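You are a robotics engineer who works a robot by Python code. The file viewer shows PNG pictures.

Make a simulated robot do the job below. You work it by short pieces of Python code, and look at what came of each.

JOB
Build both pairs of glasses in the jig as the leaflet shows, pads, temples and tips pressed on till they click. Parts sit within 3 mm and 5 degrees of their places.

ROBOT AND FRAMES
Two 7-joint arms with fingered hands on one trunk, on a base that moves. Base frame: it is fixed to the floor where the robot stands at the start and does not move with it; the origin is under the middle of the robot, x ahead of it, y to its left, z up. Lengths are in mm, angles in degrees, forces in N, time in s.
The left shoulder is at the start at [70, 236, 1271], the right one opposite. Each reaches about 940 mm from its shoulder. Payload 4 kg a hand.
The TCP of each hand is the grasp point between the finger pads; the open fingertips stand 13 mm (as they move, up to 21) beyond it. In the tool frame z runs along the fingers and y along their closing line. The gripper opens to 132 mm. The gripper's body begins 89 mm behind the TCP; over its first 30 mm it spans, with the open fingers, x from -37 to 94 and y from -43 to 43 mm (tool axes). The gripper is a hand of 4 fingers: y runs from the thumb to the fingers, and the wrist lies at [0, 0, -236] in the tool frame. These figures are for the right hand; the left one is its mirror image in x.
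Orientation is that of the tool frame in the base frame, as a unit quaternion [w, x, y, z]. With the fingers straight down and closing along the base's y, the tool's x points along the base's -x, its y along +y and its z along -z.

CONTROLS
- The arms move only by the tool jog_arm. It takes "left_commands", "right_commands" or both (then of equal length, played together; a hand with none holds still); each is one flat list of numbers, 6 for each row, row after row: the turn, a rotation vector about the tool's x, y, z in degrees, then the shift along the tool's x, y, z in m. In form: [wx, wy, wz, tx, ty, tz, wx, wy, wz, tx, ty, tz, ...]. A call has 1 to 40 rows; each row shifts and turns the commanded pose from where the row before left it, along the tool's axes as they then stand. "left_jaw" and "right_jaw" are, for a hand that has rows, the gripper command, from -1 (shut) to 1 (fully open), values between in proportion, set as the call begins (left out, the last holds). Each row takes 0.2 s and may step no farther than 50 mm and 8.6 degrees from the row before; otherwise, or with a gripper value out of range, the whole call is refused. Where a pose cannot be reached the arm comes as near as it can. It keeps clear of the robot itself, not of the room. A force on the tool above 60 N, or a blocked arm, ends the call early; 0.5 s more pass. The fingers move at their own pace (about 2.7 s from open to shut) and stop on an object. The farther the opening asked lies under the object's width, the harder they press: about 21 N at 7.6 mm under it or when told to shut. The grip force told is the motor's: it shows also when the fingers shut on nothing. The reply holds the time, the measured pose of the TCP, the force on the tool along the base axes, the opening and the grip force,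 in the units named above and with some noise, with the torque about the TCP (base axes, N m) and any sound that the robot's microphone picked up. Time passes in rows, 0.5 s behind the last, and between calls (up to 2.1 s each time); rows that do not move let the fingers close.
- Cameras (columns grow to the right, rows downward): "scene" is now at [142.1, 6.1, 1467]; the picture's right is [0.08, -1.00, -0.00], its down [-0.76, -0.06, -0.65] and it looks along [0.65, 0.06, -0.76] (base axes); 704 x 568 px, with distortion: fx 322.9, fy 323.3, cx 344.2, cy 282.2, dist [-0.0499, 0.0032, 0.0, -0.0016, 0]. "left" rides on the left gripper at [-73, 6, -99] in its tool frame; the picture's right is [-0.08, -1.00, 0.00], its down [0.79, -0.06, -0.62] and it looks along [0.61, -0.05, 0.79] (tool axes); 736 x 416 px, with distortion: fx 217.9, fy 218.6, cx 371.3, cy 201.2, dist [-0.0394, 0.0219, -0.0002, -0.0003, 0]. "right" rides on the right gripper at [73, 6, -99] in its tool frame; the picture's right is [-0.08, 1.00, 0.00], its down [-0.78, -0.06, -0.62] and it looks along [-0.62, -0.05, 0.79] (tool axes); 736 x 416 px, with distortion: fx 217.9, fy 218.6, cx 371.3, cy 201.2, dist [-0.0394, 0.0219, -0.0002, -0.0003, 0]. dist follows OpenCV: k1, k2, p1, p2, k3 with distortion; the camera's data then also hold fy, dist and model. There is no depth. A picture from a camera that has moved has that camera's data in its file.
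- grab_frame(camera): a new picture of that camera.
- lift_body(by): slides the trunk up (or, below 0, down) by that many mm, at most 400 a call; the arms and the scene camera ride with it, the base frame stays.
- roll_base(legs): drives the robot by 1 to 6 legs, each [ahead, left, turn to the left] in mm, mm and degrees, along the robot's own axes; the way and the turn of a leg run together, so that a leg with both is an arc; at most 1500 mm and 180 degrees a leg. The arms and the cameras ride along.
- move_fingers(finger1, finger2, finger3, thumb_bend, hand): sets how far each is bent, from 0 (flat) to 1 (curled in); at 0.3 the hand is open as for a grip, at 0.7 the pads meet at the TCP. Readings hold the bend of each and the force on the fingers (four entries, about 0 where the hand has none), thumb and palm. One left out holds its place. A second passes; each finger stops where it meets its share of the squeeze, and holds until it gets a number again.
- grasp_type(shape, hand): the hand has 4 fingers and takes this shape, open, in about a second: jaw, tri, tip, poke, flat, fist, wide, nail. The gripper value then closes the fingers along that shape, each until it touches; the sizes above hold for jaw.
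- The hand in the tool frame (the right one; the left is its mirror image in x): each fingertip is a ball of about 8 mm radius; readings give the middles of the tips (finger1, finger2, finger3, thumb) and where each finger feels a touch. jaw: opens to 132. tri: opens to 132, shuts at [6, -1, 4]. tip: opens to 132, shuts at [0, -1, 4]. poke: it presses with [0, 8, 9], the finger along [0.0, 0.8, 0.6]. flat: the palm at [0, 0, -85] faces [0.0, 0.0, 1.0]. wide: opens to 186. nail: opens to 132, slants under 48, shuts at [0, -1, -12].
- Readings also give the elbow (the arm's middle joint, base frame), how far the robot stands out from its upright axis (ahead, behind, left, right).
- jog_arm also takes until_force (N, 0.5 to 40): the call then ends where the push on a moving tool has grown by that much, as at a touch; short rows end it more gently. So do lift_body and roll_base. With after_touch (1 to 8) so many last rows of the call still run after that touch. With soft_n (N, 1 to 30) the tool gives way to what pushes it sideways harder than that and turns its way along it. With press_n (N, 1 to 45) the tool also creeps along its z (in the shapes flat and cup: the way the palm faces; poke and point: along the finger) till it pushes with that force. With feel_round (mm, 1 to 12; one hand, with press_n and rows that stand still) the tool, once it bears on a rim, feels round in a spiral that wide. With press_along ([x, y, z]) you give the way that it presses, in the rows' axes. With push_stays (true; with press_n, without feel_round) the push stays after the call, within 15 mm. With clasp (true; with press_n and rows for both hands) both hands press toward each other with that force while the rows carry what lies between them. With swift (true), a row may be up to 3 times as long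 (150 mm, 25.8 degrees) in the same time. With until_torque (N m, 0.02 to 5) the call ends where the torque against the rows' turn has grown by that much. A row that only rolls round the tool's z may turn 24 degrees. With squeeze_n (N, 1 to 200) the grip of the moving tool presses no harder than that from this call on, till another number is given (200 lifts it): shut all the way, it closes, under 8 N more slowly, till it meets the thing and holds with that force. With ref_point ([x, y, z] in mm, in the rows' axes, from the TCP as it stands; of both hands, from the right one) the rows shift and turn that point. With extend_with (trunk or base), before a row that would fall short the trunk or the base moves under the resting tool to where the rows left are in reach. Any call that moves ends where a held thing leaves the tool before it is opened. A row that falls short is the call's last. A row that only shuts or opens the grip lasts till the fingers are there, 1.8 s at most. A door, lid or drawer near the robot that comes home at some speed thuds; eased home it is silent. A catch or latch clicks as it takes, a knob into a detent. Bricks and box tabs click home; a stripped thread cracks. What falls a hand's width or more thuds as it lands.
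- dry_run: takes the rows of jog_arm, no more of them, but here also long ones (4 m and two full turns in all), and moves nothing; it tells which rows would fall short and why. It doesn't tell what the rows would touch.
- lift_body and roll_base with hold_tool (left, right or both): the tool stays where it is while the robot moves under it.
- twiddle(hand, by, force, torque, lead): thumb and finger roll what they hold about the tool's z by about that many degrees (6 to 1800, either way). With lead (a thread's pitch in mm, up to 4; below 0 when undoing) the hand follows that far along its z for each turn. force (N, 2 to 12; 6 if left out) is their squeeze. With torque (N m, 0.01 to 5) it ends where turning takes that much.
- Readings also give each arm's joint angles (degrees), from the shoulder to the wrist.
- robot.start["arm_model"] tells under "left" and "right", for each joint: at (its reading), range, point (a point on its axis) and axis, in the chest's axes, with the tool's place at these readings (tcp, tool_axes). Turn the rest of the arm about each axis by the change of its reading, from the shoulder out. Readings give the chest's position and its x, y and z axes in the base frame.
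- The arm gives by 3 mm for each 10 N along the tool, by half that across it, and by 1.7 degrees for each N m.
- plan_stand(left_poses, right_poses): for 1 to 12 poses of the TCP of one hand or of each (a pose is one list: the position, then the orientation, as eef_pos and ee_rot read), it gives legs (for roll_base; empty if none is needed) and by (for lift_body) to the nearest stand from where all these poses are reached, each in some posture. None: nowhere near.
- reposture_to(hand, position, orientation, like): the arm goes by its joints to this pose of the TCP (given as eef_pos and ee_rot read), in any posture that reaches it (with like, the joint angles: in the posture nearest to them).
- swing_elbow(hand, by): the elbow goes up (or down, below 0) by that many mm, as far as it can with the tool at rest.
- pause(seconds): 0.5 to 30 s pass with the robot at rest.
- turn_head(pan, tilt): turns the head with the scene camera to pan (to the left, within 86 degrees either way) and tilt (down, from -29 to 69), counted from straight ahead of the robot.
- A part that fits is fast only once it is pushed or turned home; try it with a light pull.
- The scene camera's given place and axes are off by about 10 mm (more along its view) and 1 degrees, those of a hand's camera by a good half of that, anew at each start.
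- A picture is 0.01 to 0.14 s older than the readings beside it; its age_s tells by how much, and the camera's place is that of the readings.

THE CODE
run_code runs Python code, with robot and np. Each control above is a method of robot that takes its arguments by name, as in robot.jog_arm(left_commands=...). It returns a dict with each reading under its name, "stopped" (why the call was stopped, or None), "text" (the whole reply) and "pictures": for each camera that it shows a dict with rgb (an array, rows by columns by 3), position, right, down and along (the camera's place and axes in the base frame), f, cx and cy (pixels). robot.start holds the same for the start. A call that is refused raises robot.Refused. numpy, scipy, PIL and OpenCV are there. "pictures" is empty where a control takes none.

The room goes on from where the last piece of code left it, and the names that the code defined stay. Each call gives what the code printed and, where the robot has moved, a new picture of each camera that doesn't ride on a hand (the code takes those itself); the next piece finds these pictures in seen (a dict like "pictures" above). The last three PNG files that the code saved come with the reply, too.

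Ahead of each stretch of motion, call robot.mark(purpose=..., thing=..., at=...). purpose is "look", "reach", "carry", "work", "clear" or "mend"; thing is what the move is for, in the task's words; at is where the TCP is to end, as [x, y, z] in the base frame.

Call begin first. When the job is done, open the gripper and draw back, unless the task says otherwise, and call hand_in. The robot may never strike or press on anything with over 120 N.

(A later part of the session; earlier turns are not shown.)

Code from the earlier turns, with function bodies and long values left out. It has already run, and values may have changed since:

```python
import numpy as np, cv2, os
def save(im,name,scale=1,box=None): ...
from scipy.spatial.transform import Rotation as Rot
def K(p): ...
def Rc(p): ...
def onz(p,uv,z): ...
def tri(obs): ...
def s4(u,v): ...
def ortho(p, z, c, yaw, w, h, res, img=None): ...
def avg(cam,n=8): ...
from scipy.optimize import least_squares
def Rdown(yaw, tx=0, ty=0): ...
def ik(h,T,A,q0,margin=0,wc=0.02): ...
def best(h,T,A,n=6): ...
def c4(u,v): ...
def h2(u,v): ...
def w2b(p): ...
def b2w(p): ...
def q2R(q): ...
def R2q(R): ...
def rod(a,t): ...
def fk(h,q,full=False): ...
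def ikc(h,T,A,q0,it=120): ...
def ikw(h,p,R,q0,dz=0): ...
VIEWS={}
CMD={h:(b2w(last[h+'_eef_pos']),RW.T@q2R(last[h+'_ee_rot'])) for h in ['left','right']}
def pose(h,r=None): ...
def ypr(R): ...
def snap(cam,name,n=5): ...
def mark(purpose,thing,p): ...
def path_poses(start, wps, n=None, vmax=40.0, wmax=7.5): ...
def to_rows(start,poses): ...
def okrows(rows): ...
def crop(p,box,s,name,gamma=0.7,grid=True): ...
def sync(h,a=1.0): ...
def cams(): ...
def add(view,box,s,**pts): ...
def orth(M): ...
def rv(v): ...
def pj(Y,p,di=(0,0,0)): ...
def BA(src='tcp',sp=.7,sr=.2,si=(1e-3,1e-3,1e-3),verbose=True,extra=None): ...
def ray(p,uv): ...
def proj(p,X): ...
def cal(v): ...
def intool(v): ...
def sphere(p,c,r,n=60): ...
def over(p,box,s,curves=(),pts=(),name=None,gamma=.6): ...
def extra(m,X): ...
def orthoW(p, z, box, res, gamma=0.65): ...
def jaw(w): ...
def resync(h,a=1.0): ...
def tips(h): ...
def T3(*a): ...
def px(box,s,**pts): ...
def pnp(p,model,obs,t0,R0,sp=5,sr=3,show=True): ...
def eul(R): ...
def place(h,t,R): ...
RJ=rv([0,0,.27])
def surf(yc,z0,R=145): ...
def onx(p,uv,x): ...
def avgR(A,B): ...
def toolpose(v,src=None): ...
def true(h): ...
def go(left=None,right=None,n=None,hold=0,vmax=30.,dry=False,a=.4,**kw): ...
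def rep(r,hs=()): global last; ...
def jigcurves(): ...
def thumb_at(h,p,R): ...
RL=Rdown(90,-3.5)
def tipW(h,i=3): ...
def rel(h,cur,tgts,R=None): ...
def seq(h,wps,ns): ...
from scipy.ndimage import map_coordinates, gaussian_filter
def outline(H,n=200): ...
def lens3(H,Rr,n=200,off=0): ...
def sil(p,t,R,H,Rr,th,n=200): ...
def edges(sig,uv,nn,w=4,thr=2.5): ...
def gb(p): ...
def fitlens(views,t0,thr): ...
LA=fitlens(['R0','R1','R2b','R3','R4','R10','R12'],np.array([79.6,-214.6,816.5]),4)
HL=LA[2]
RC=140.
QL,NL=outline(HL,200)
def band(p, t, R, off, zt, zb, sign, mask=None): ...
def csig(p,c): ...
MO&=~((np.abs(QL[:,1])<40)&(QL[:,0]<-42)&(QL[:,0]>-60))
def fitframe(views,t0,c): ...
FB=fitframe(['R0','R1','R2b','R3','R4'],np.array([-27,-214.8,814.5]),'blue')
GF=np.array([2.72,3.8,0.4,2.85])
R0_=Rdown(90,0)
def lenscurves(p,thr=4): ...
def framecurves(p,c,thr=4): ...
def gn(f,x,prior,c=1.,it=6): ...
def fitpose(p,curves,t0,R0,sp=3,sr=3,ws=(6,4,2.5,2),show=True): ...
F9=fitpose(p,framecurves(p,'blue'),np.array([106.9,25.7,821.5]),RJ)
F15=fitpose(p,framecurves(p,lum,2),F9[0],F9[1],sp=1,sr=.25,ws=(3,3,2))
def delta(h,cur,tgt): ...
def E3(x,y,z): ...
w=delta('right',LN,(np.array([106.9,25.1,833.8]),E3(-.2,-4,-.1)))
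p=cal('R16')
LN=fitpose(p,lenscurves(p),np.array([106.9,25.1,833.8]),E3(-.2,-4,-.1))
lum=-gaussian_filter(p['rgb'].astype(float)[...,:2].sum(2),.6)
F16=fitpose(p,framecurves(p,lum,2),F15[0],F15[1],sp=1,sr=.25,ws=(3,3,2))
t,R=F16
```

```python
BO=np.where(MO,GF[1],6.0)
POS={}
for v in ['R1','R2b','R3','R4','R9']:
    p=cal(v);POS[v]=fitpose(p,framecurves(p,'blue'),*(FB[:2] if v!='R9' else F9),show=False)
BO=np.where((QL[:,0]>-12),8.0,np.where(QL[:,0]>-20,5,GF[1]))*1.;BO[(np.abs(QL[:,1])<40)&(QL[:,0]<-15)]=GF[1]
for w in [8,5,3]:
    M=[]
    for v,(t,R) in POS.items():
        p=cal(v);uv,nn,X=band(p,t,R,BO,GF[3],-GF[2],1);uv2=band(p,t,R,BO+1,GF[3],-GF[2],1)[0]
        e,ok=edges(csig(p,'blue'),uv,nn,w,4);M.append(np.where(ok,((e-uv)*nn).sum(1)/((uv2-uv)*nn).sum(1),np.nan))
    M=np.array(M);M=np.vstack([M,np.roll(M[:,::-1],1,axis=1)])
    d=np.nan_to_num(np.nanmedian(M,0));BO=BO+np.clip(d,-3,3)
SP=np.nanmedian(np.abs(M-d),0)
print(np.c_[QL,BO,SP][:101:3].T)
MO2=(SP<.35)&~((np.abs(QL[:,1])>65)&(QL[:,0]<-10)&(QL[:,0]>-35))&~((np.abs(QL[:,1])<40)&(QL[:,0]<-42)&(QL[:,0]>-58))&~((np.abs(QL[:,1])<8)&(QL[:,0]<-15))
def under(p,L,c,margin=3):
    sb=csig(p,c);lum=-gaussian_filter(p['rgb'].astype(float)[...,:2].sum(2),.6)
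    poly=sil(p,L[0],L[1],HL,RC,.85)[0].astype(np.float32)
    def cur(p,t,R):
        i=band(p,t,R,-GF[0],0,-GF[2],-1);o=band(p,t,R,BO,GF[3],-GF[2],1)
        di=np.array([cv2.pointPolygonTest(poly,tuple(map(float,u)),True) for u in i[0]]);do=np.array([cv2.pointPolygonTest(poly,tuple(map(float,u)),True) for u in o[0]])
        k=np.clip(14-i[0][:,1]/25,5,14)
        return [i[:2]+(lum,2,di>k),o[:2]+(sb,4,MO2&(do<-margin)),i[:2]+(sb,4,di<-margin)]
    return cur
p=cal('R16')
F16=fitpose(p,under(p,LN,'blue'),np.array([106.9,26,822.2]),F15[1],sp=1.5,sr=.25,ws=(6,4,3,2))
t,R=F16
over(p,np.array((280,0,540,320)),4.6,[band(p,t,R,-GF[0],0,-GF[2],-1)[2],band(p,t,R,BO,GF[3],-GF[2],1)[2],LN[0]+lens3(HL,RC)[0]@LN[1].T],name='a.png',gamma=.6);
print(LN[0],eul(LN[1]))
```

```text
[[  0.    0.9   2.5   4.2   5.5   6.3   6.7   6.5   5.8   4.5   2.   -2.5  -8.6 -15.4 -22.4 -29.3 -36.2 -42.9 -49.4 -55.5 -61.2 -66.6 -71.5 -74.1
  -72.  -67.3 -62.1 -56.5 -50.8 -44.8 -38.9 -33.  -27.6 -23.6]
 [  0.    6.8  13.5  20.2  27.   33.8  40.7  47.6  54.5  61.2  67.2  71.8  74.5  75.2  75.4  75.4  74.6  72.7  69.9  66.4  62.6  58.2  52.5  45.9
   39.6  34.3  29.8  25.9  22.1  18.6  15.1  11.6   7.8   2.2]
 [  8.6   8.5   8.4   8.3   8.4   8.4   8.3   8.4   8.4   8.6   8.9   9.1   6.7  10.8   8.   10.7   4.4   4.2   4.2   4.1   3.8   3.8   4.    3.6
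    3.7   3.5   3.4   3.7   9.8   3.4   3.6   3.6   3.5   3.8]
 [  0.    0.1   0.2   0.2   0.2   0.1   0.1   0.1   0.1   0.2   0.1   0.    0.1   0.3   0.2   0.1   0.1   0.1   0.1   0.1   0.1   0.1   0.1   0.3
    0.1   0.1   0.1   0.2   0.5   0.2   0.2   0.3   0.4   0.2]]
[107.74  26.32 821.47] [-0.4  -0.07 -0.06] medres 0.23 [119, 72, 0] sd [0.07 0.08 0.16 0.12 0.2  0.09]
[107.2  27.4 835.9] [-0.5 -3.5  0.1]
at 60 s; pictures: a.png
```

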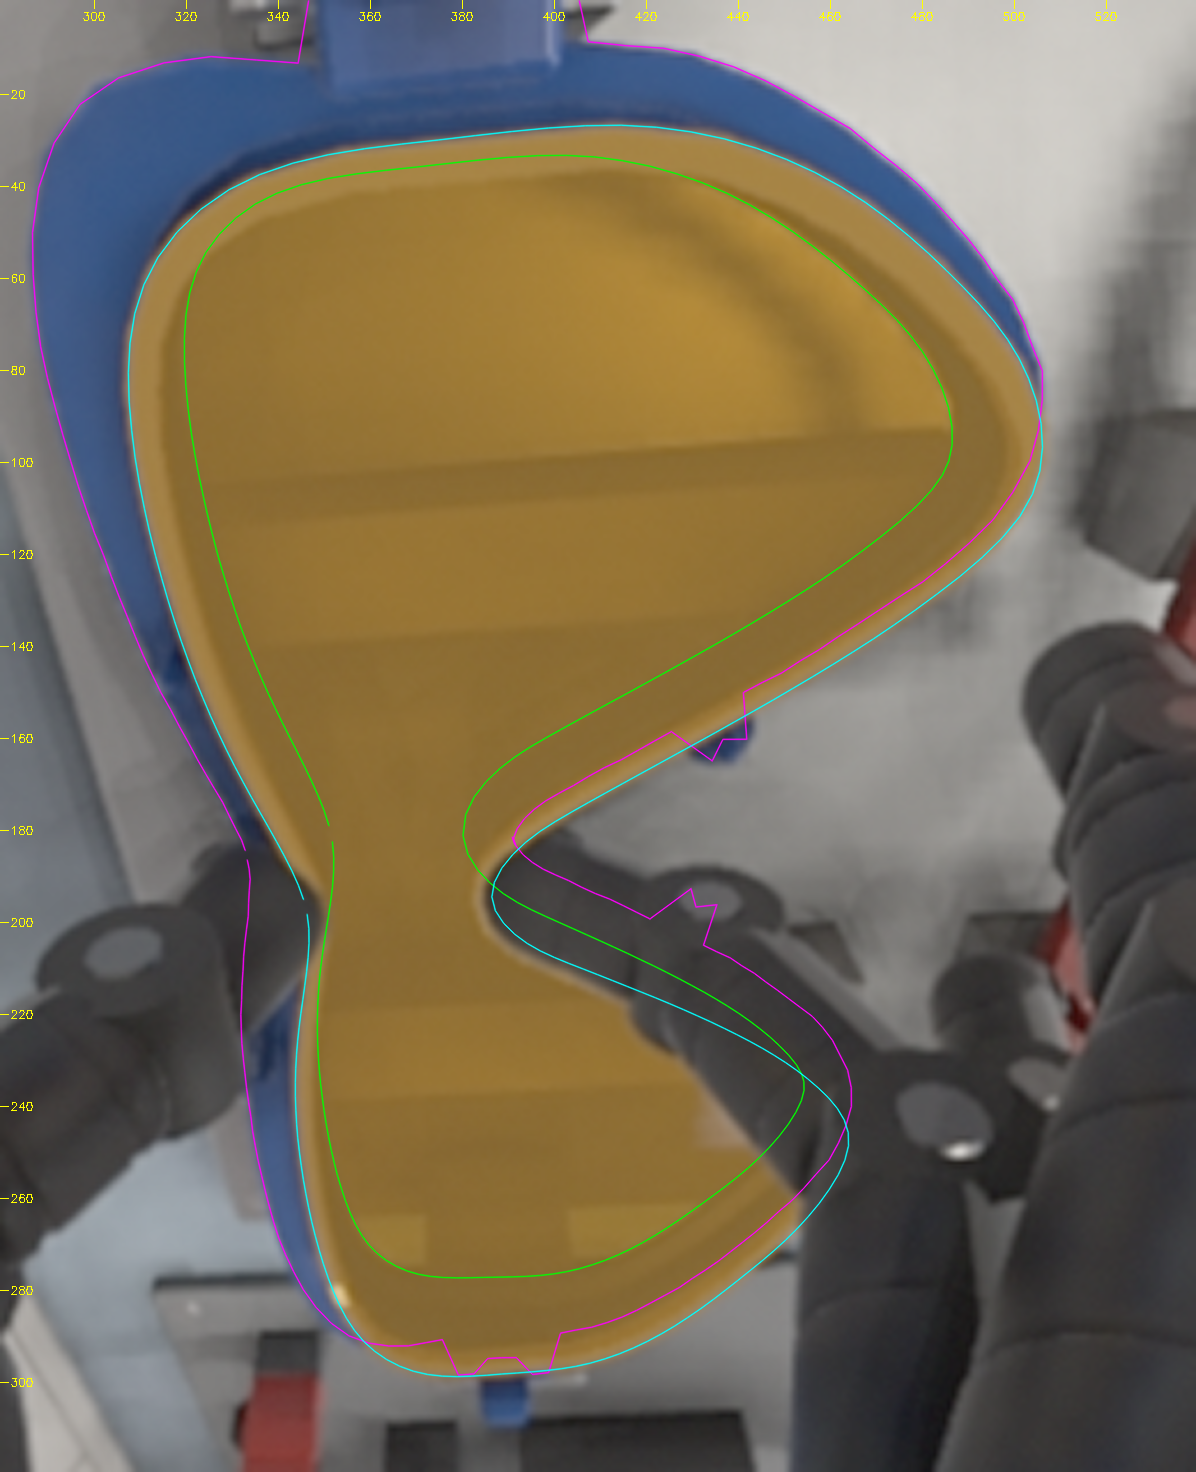

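```python
c,R=CMD['right']
r=go(right=(c+[.25,-1.3,2.9],rv([0,0,-.15])@R),n=2,hold=2,a=0)
def lenscheck(h,name,c,L0,F0,thr=4):
    snap(h,name);p=cal(name)
    L=fitpose(p,lenscurves(p,thr),*L0)
    F=fitpose(p,under(p,L,c),F0[0],F0[1],sp=1.5,sr=.25,ws=(6,4,3,2))
    t,R=F;box=(280,0,540,320) if h=='right' else (205,0,465,320)
    over(p,np.array(box),4.6,[band(p,t,R,-GF[0],0,-GF[2],-1)[2],band(p,t,R,BO,GF[3],-GF[2],1)[2],L[0]+lens3(HL,RC)[0]@L[1].T],name='a.png',gamma=.6)
    with np.printoptions(precision=2): print('lens-frame',F[1].T@(L[0]-F[0]),eul(F[1].T@L[1]))
    return L,F
LN,F17=lenscheck('right','R17','blue',(LN[0]+[.5,-1,.5],LN[1]),F16)
```

```text
t 61.5 stopped None
  err [-0.2  1.4 -0.4] [ 0.  -0.2 -0.1]
  right [ 94.6  24.8 840.6] [89.6  0.3  0.2] F [0.1 0.8 0.3] M [-24.5 -20.   20. ] w 21.5 g 7.4 ff [0.0, 8.5, 0.0, 0.1, 7.8, 0.0] q [  91.   -3. -116.   69.  -66.    9.  -15.]
    tips [ -0.1  17.2   4.6  -0.9 -19.6   3. ] W [ 77.4  25.  835.9 114.2  25.5 837.7] spare [77.8  4.  77.1  3.6]
[106.39  25.68 836.33] [-0.41 -3.42 -0.3 ] medres 0.17 [159] sd [0.07 0.07 0.23 0.12 0.29 0.09]
[106.38  26.25 821.73] [-0.37 -0.05 -0.04] medres 0.23 [130, 69, 0] sd [0.07 0.08 0.17 0.13 0.2  0.09]
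lens-frame [ 0.02 -0.67 14.6 ] [-0.04 -3.37 -0.29]
at 61 s; pictures: scene, a.png
```

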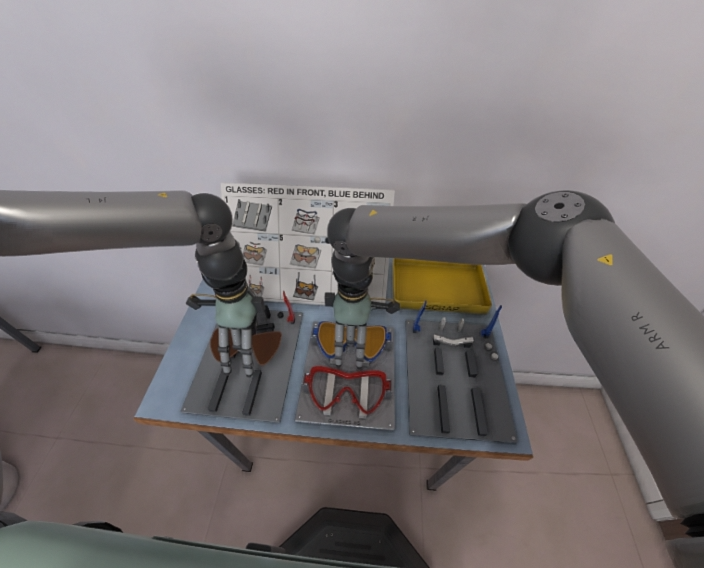

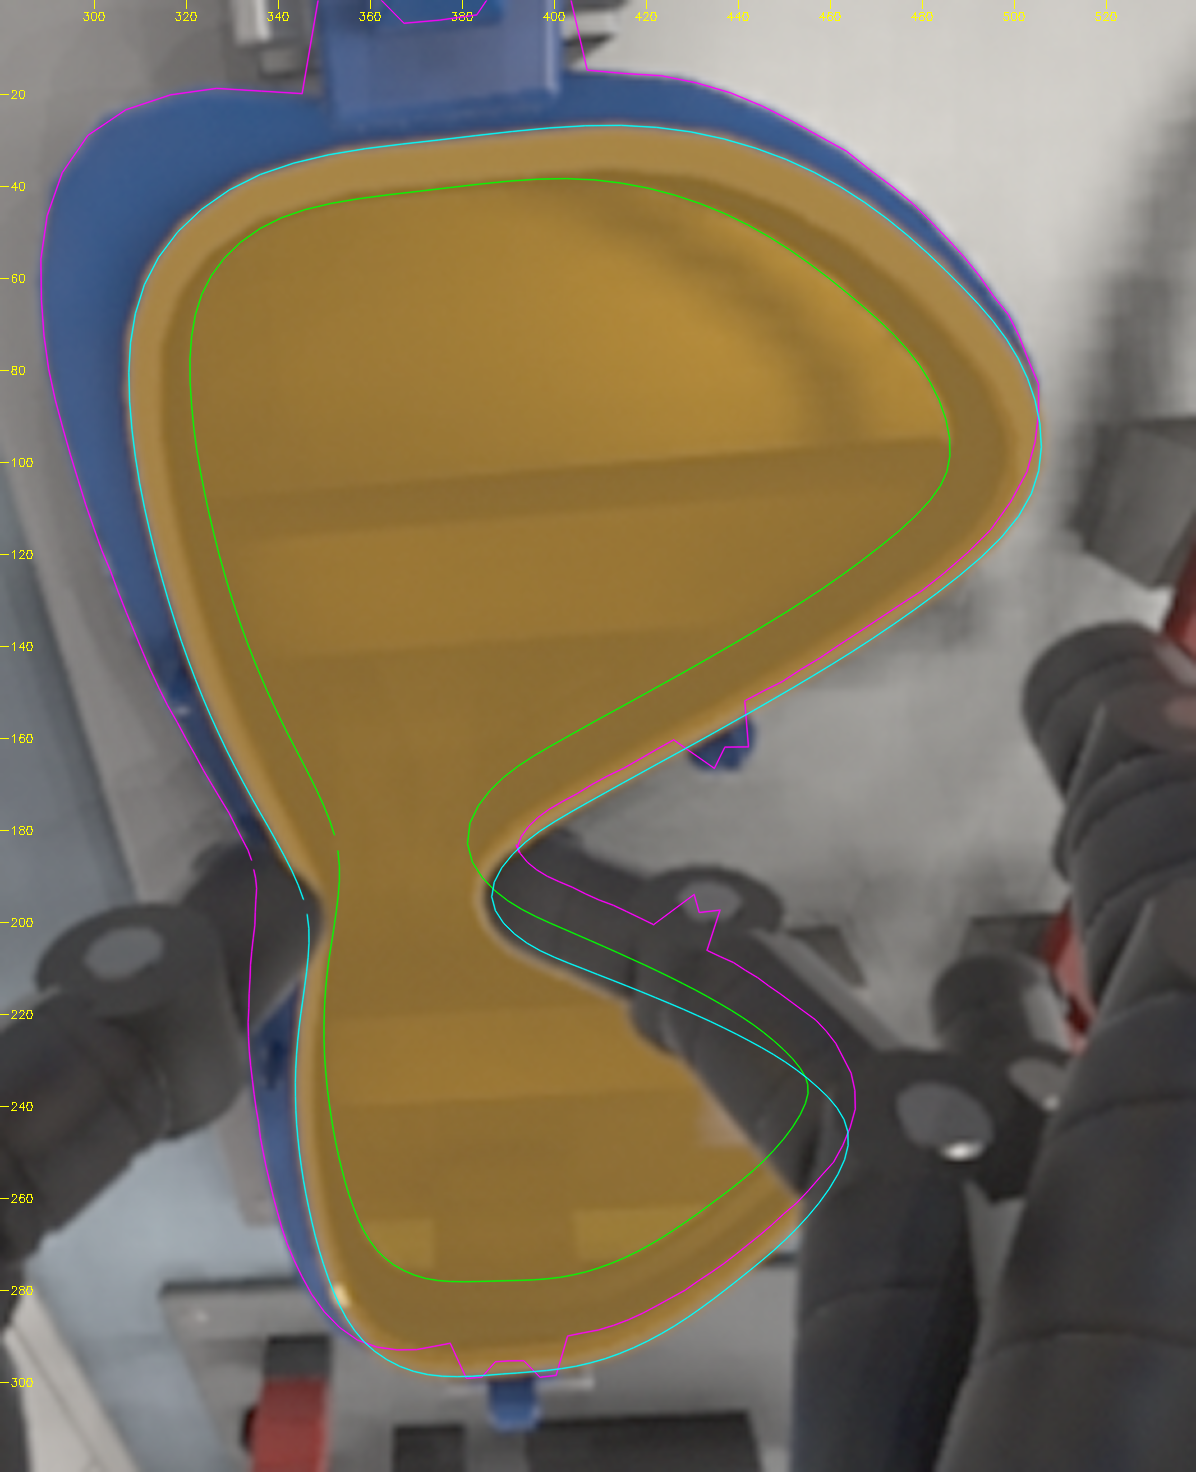

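```python
c,R=CMD['right']
r=go(right=(c+[0,.45,-.3],rv([0,0,.25])@R),n=1,hold=1,a=0)
LN,F18=lenscheck('right','R18','blue',(LN[0]+[0,.45,0],LN[1]),F17)
```

```text
t 61.9 stopped None
  err [-0.3  1.1 -0.6] [ 0.1 -0.3  0. ]
  right [ 94.5  25.  840.1] [89.9  0.2  0.4] F [0.  0.  0.9] M [-10.7  28.   10. ] w 21.5 g 8.0 ff [0.0, 10.0, 0.0, 0.0, 7.9, 0.0] q [  91.   -3. -116.   69.  -66.   10.  -16.]
    tips [ -0.1  17.2   4.6  -0.9 -19.6   3. ] W [ 77.3  25.1 835.4 114.1  25.8 837.1] spare [77.8  4.  77.1  3.6]
[106.28  25.91 835.8 ] [-0.57 -3.23  0.02] medres 0.17 [158] sd [0.07 0.07 0.23 0.12 0.29 0.09]
[106.11  26.17 821.36] [-0.43 -0.02  0.04] medres 0.22 [133, 70, 0] sd [0.07 0.08 0.17 0.13 0.19 0.09]
lens-frame [ 0.17 -0.37 14.43] [-0.14 -3.21 -0.04]
at 62 s; pictures: scene, a.png
```

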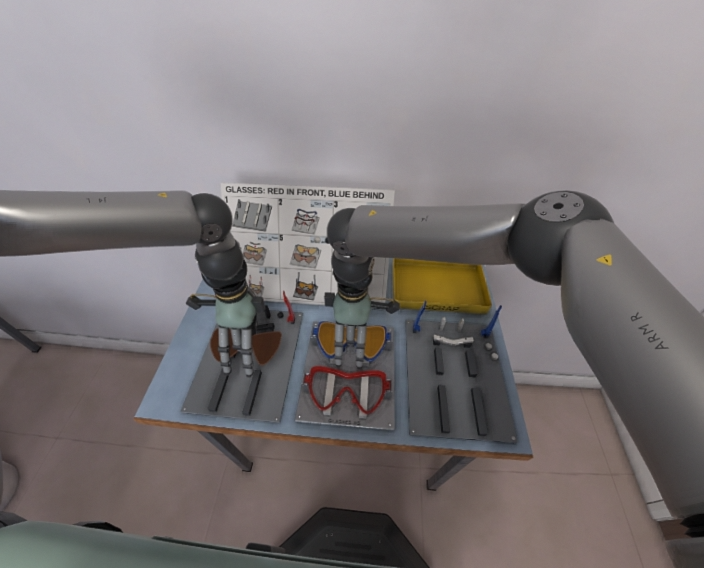

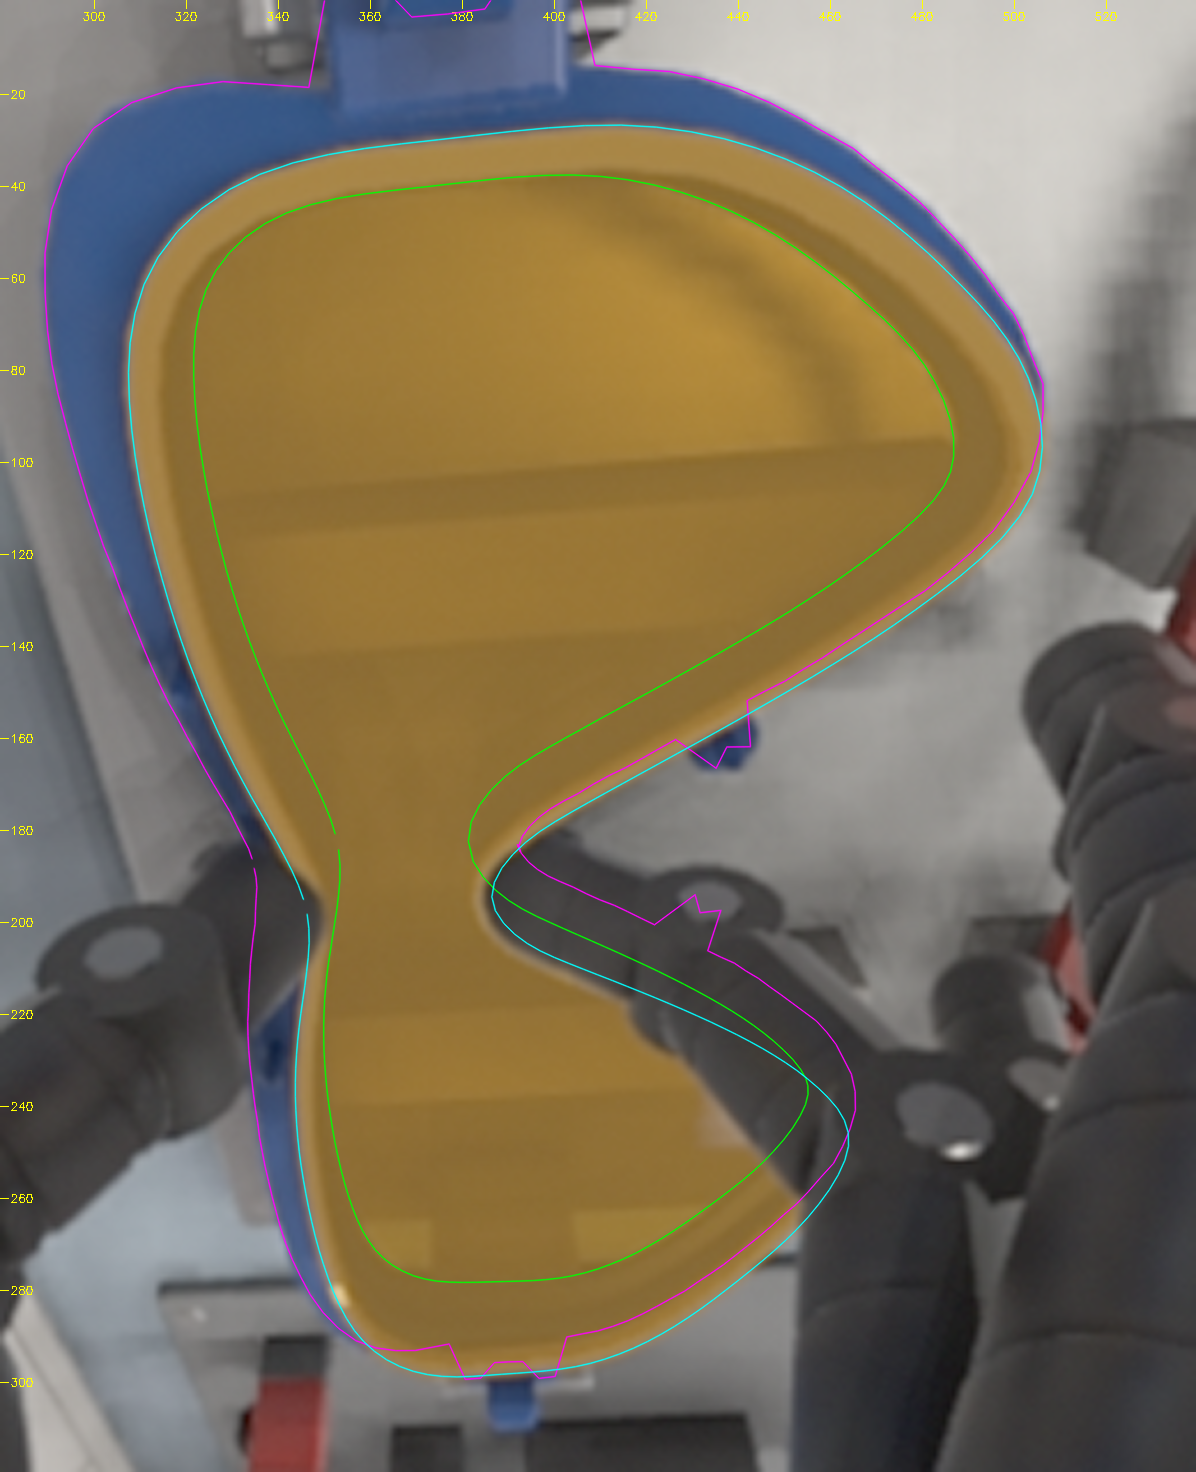

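```python
c,R=CMD['right']
mark('clear','the amber lens',c+[0,0,22])
w=[(c+[0,0,.6],R),(c+[0,0,1],R),(c+[0,0,22],R)]
r=robot.jog_arm(right_commands=seq('right',w,[1,2,3])+[0]*6,right_jaw=jaw(30));rep(r,['right']);CMD['right']=w[-1]
LN,F19=lenscheck('right','R19','blue',(F18[0]+[0,0,1.5],F18[1]),F18)
crop(VIEWS['R19'],(280,0,540,320),4.6,'b.png',.6);
```

```text
t 64.5 stopped None
  right [ 93.7  25.  861.4] [90.   0.3  0.3] F [ 0.4 -0.3  0.2] w 29.3 g 0.0
[104.72  26.12 824.27] [-0.06  0.49  0.24] medres 0.12 [171] sd [0.08 0.09 0.32 0.18 0.42 0.11]
[105.35  26.2  821.54] [-0.32  0.03  0.11] medres 0.2 [24, 123, 0] sd [0.09 0.1  0.21 0.15 0.21 0.11]
lens-frame [-0.64 -0.09  2.73] [0.26 0.46 0.13]
at 65 s; pictures: scene, a.png, b.png
```

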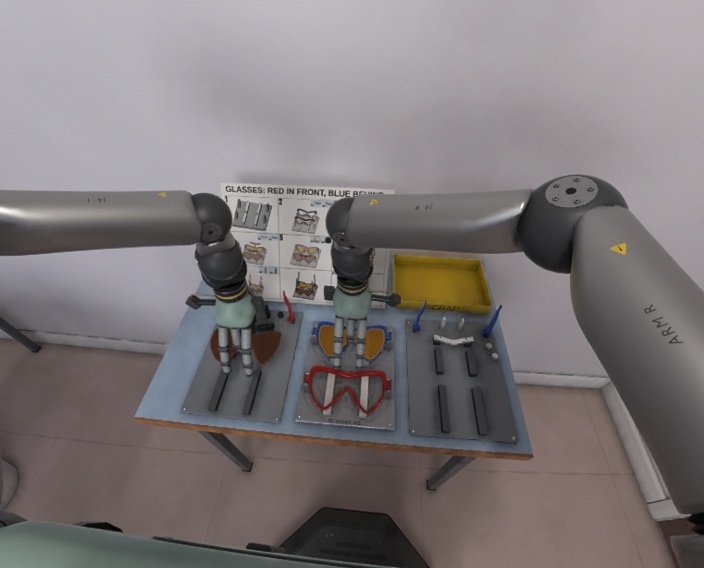

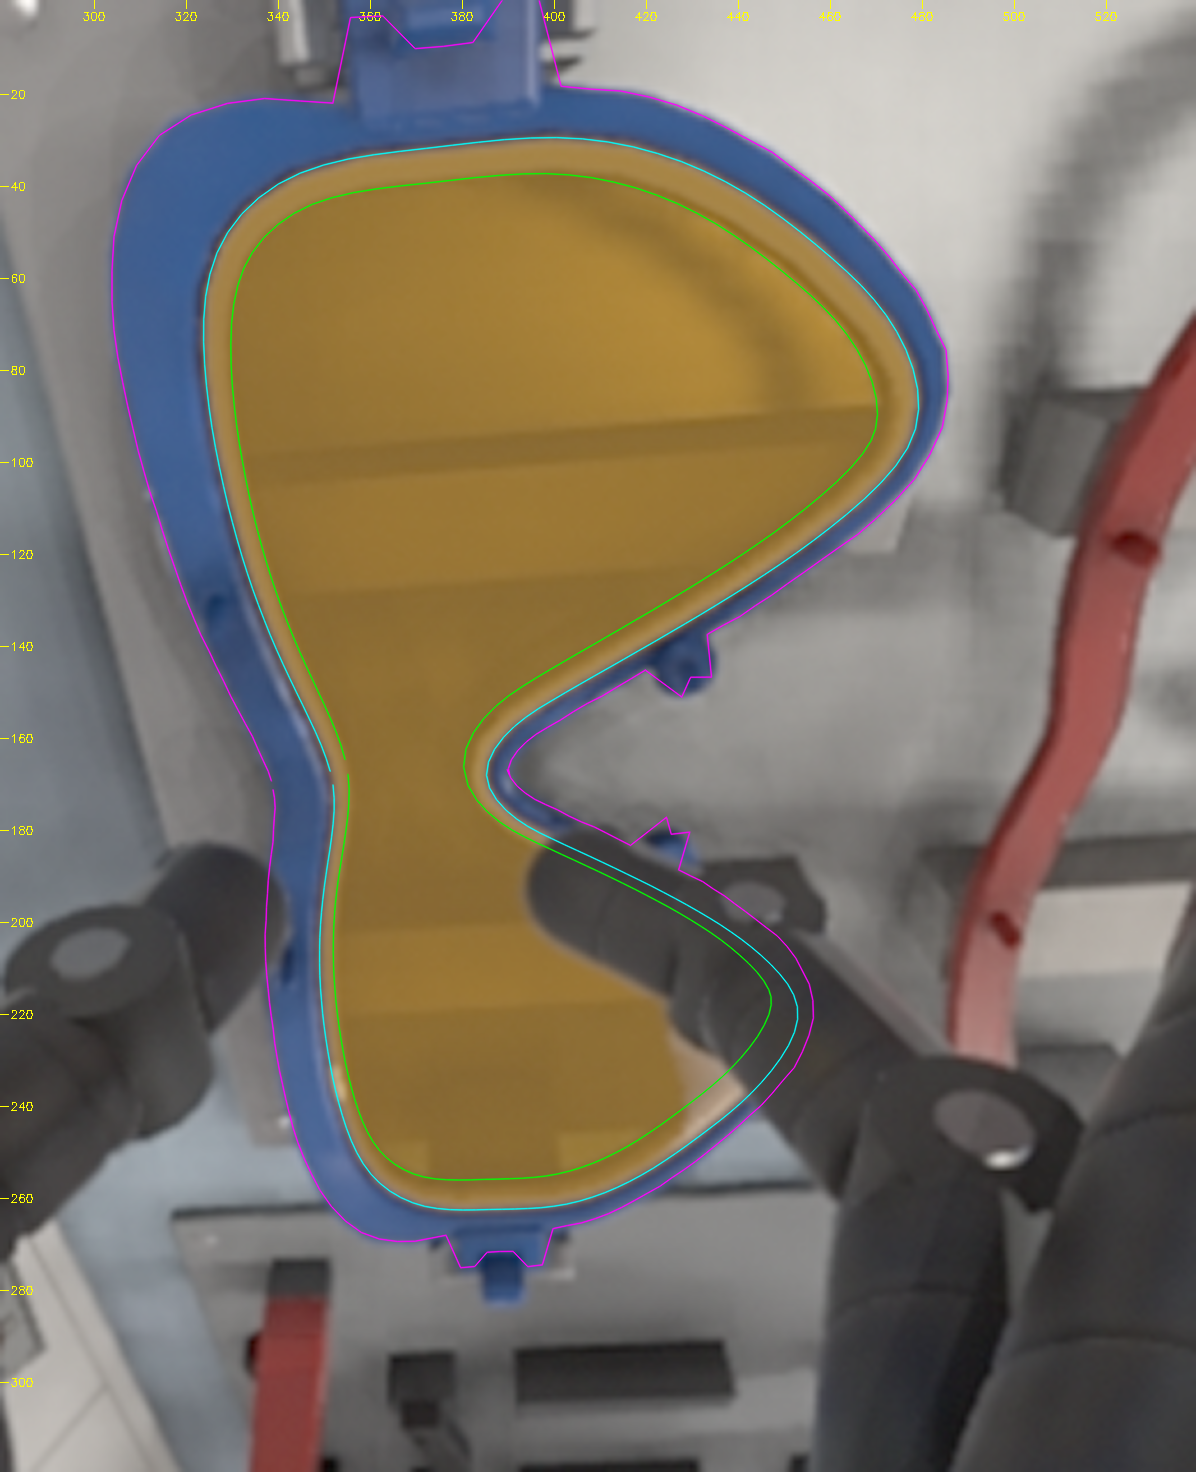

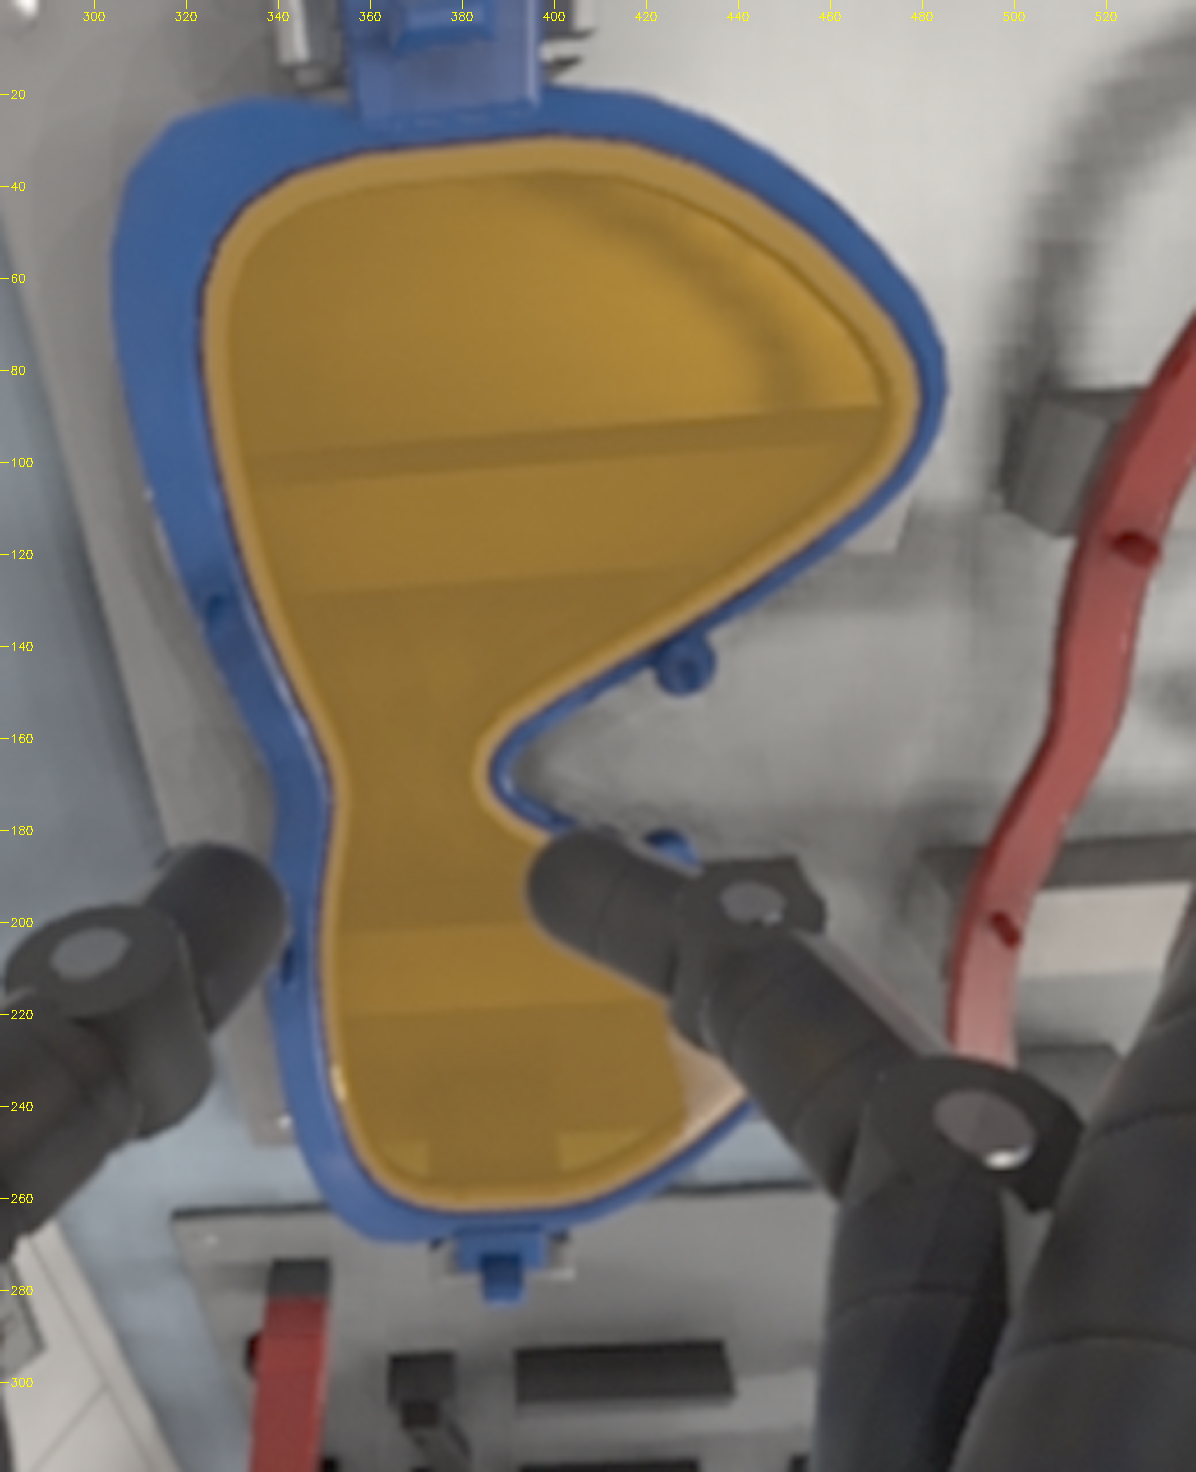

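```python
mark('carry','the brown lens (the right hand heads for the white brow bar)',(-20.5,25,841))
r=robot.grasp_type(shape='nail',hand='right');rep(r,['right']);print(r['right_fingertips'],r['right_bend'])
for h in ['left','right']: resync(h,.5)
c=CMD['right'][0]
r=go(left=[((20,180,882),RL),((-12,70,882),R0_),((-20.5,25,868),R0_),((-20.5,25,850),R0_)],
     right=[((80,15,882),R0_),((35,-60,888),R0_),((32,-165,885),R0_),((60,-212,870),R0_),((100,-213.5,845),R0_)],vmax=24,hold=2,right_jaw=jaw(24))
p=snap('right','R20'); save(p['rgb'],'r.png',2)
p=snap('left','L20'); save(p['rgb'],'l.png',2)
```

```text
t 65.4 stopped None
  right [ 93.7  25.  861.2] [90.1  0.3  0.4] F [-0.2  0.2 -0.3] w 132.0 g 0.0
[[23.7, 99.2, -8.8], [0.1, 73.2, 5.9], [-23.5, 101.8, -11.6], [-0.4, -71.9, 5.7]] [0.04, 0.31, 0.01, 0.31]
t 70.0 stopped None
  err [-0.7 -0.6  0. ] [-0.2 -0.4  0.1]
  left [-21.2  24.4 850. ] [89.8 -0.4  0.1] F [ 0.7  0.1 -0.1] M [  9.3   3.6 -20. ] w 20.0 g 7.7 ff [0.0, 7.6, 0.0, 0.0, 7.1, 0.0] q [  91.   16. -112.  106.  -68.   -4.   -1.]
    tips [  0.8  17.2   4.7  -0.4 -19.7   2.7] W [-38.4  23.6 845.4  -1.5  24.7 847.2] spare [78.4  3.6 77.5  4. ]
  err [ 0.9 -1.6  0.2] [-0.1 -0.2 -0.1]
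  right [ 100.9 -215.1  845.2] [89.9 -0.2 -0.1] F [ 0.1 -0.1  0.2] M [-10.7  28.  -10. ] w 23.9 g 0.1 ff [0.0, 0.0, 0.0, 0.0, 0.2, 0.1] q [  96.   30. -122.   89.  -61.    6.  -30.]
    tips [  0.   18.6 -10.9   0.2 -22.2 -13.6] W [  82.3 -215.1  856.1  123.1 -215.4  858.7] spare [ 97.2  -8.9 101.8 -11.6]
at 70 s; pictures: scene, r.png, l.png
```

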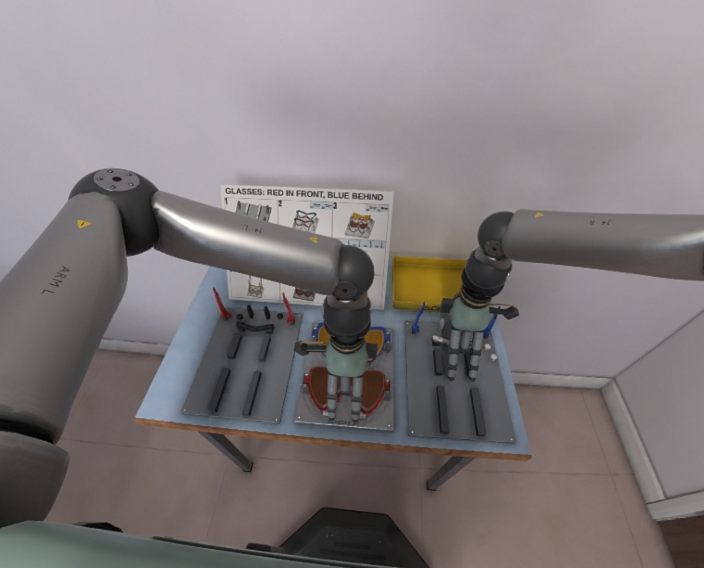

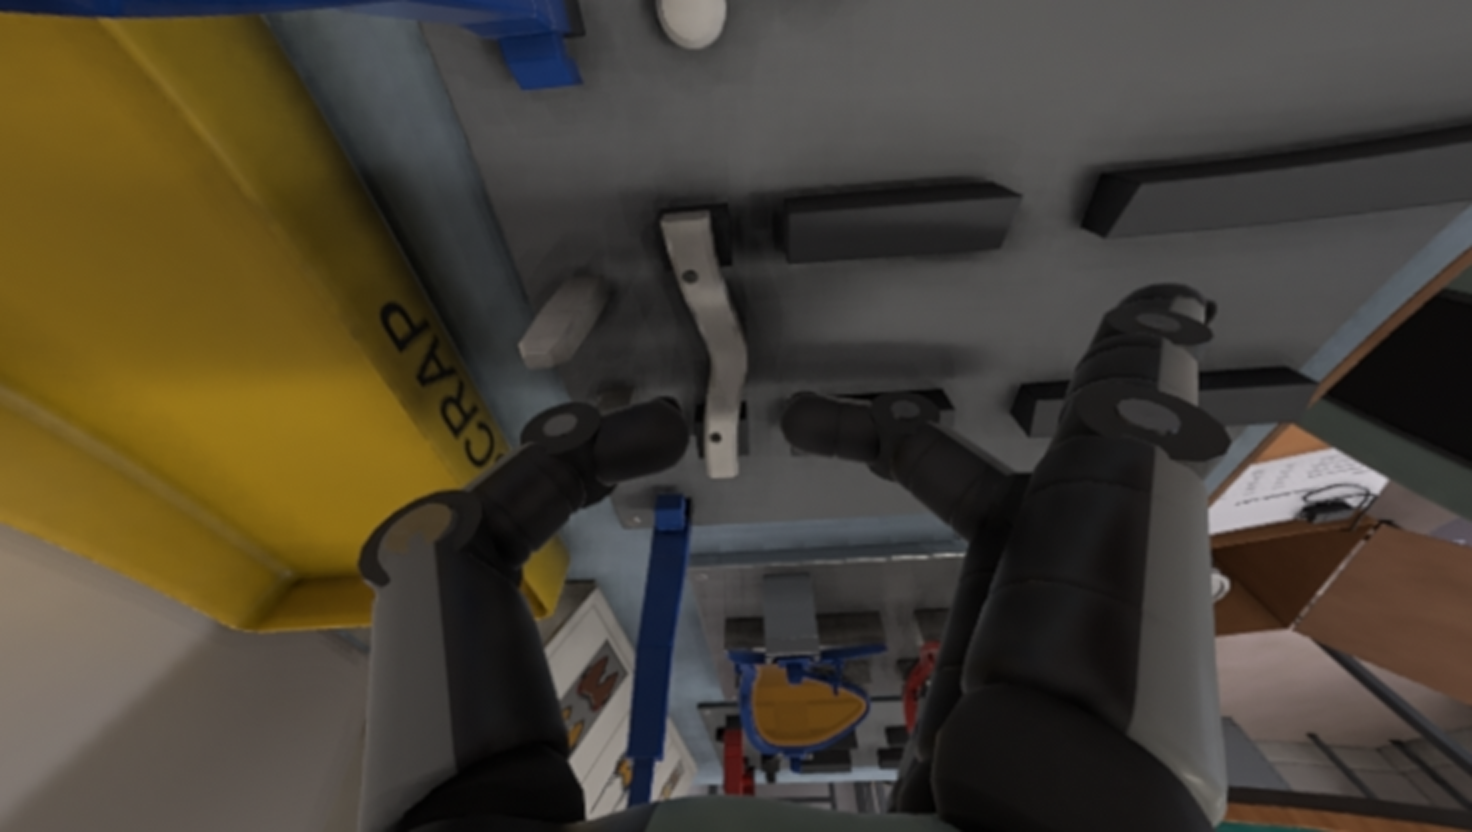

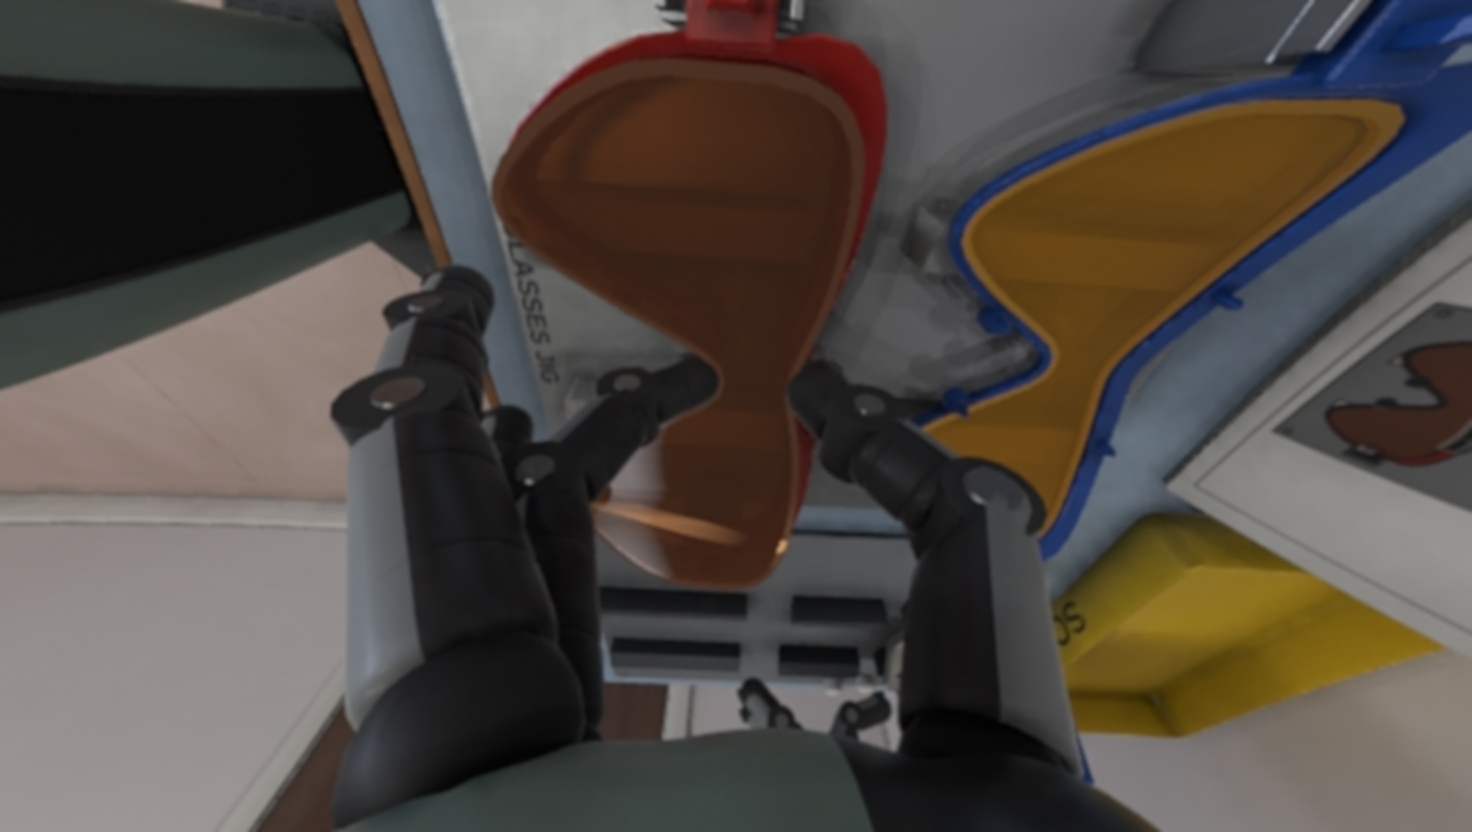

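```python
def csig(p,c):
    im=p['rgb'].astype(float)
    return gaussian_filter({'blue':im[...,2]-im[...,0],'red':im[...,0]-im[...,1],'lens':im[...,1]-im[...,2]}[c],.6)
p=cal('L20')
L=fitpose(p,lenscurves(p,1.5),np.array([-9.,24.5,846]),E3(0,-3.3,0))
F=fitpose(p,under(p,L,'red'),np.array([-9.,25,821.8]),RJ,sp=1.5,sr=.3,ws=(6,4,3,2))
t,R=F
over(p,np.array((205,0,465,320)),4.6,[band(p,t,R,-GF[0],0,-GF[2],-1)[2],band(p,t,R,BO,GF[3],-GF[2],1)[2],L[0]+lens3(HL,RC)[0]@L[1].T],name='a.png',gamma=.6)
snap('scene','S20',6);crop(VIEWS['S20'],(400,260,540,390),8,'b.png',.7)
crop(VIEWS['R20'],(240,170,490,260),6,'c.png',.5);
```

```text
[ -8.85  24.28 845.78] [-1.22 -2.93  0.36] medres 0.36 [156] sd [0.09 0.09 0.3  0.17 0.38 0.11]
[ -9.39  25.29 821.2 ] [0.11 0.05 0.29] medres 0.26 [54, 47, 0] sd [0.11 0.13 0.29 0.21 0.26 0.14]
at 70 s; pictures: a.png, b.png, c.png
```

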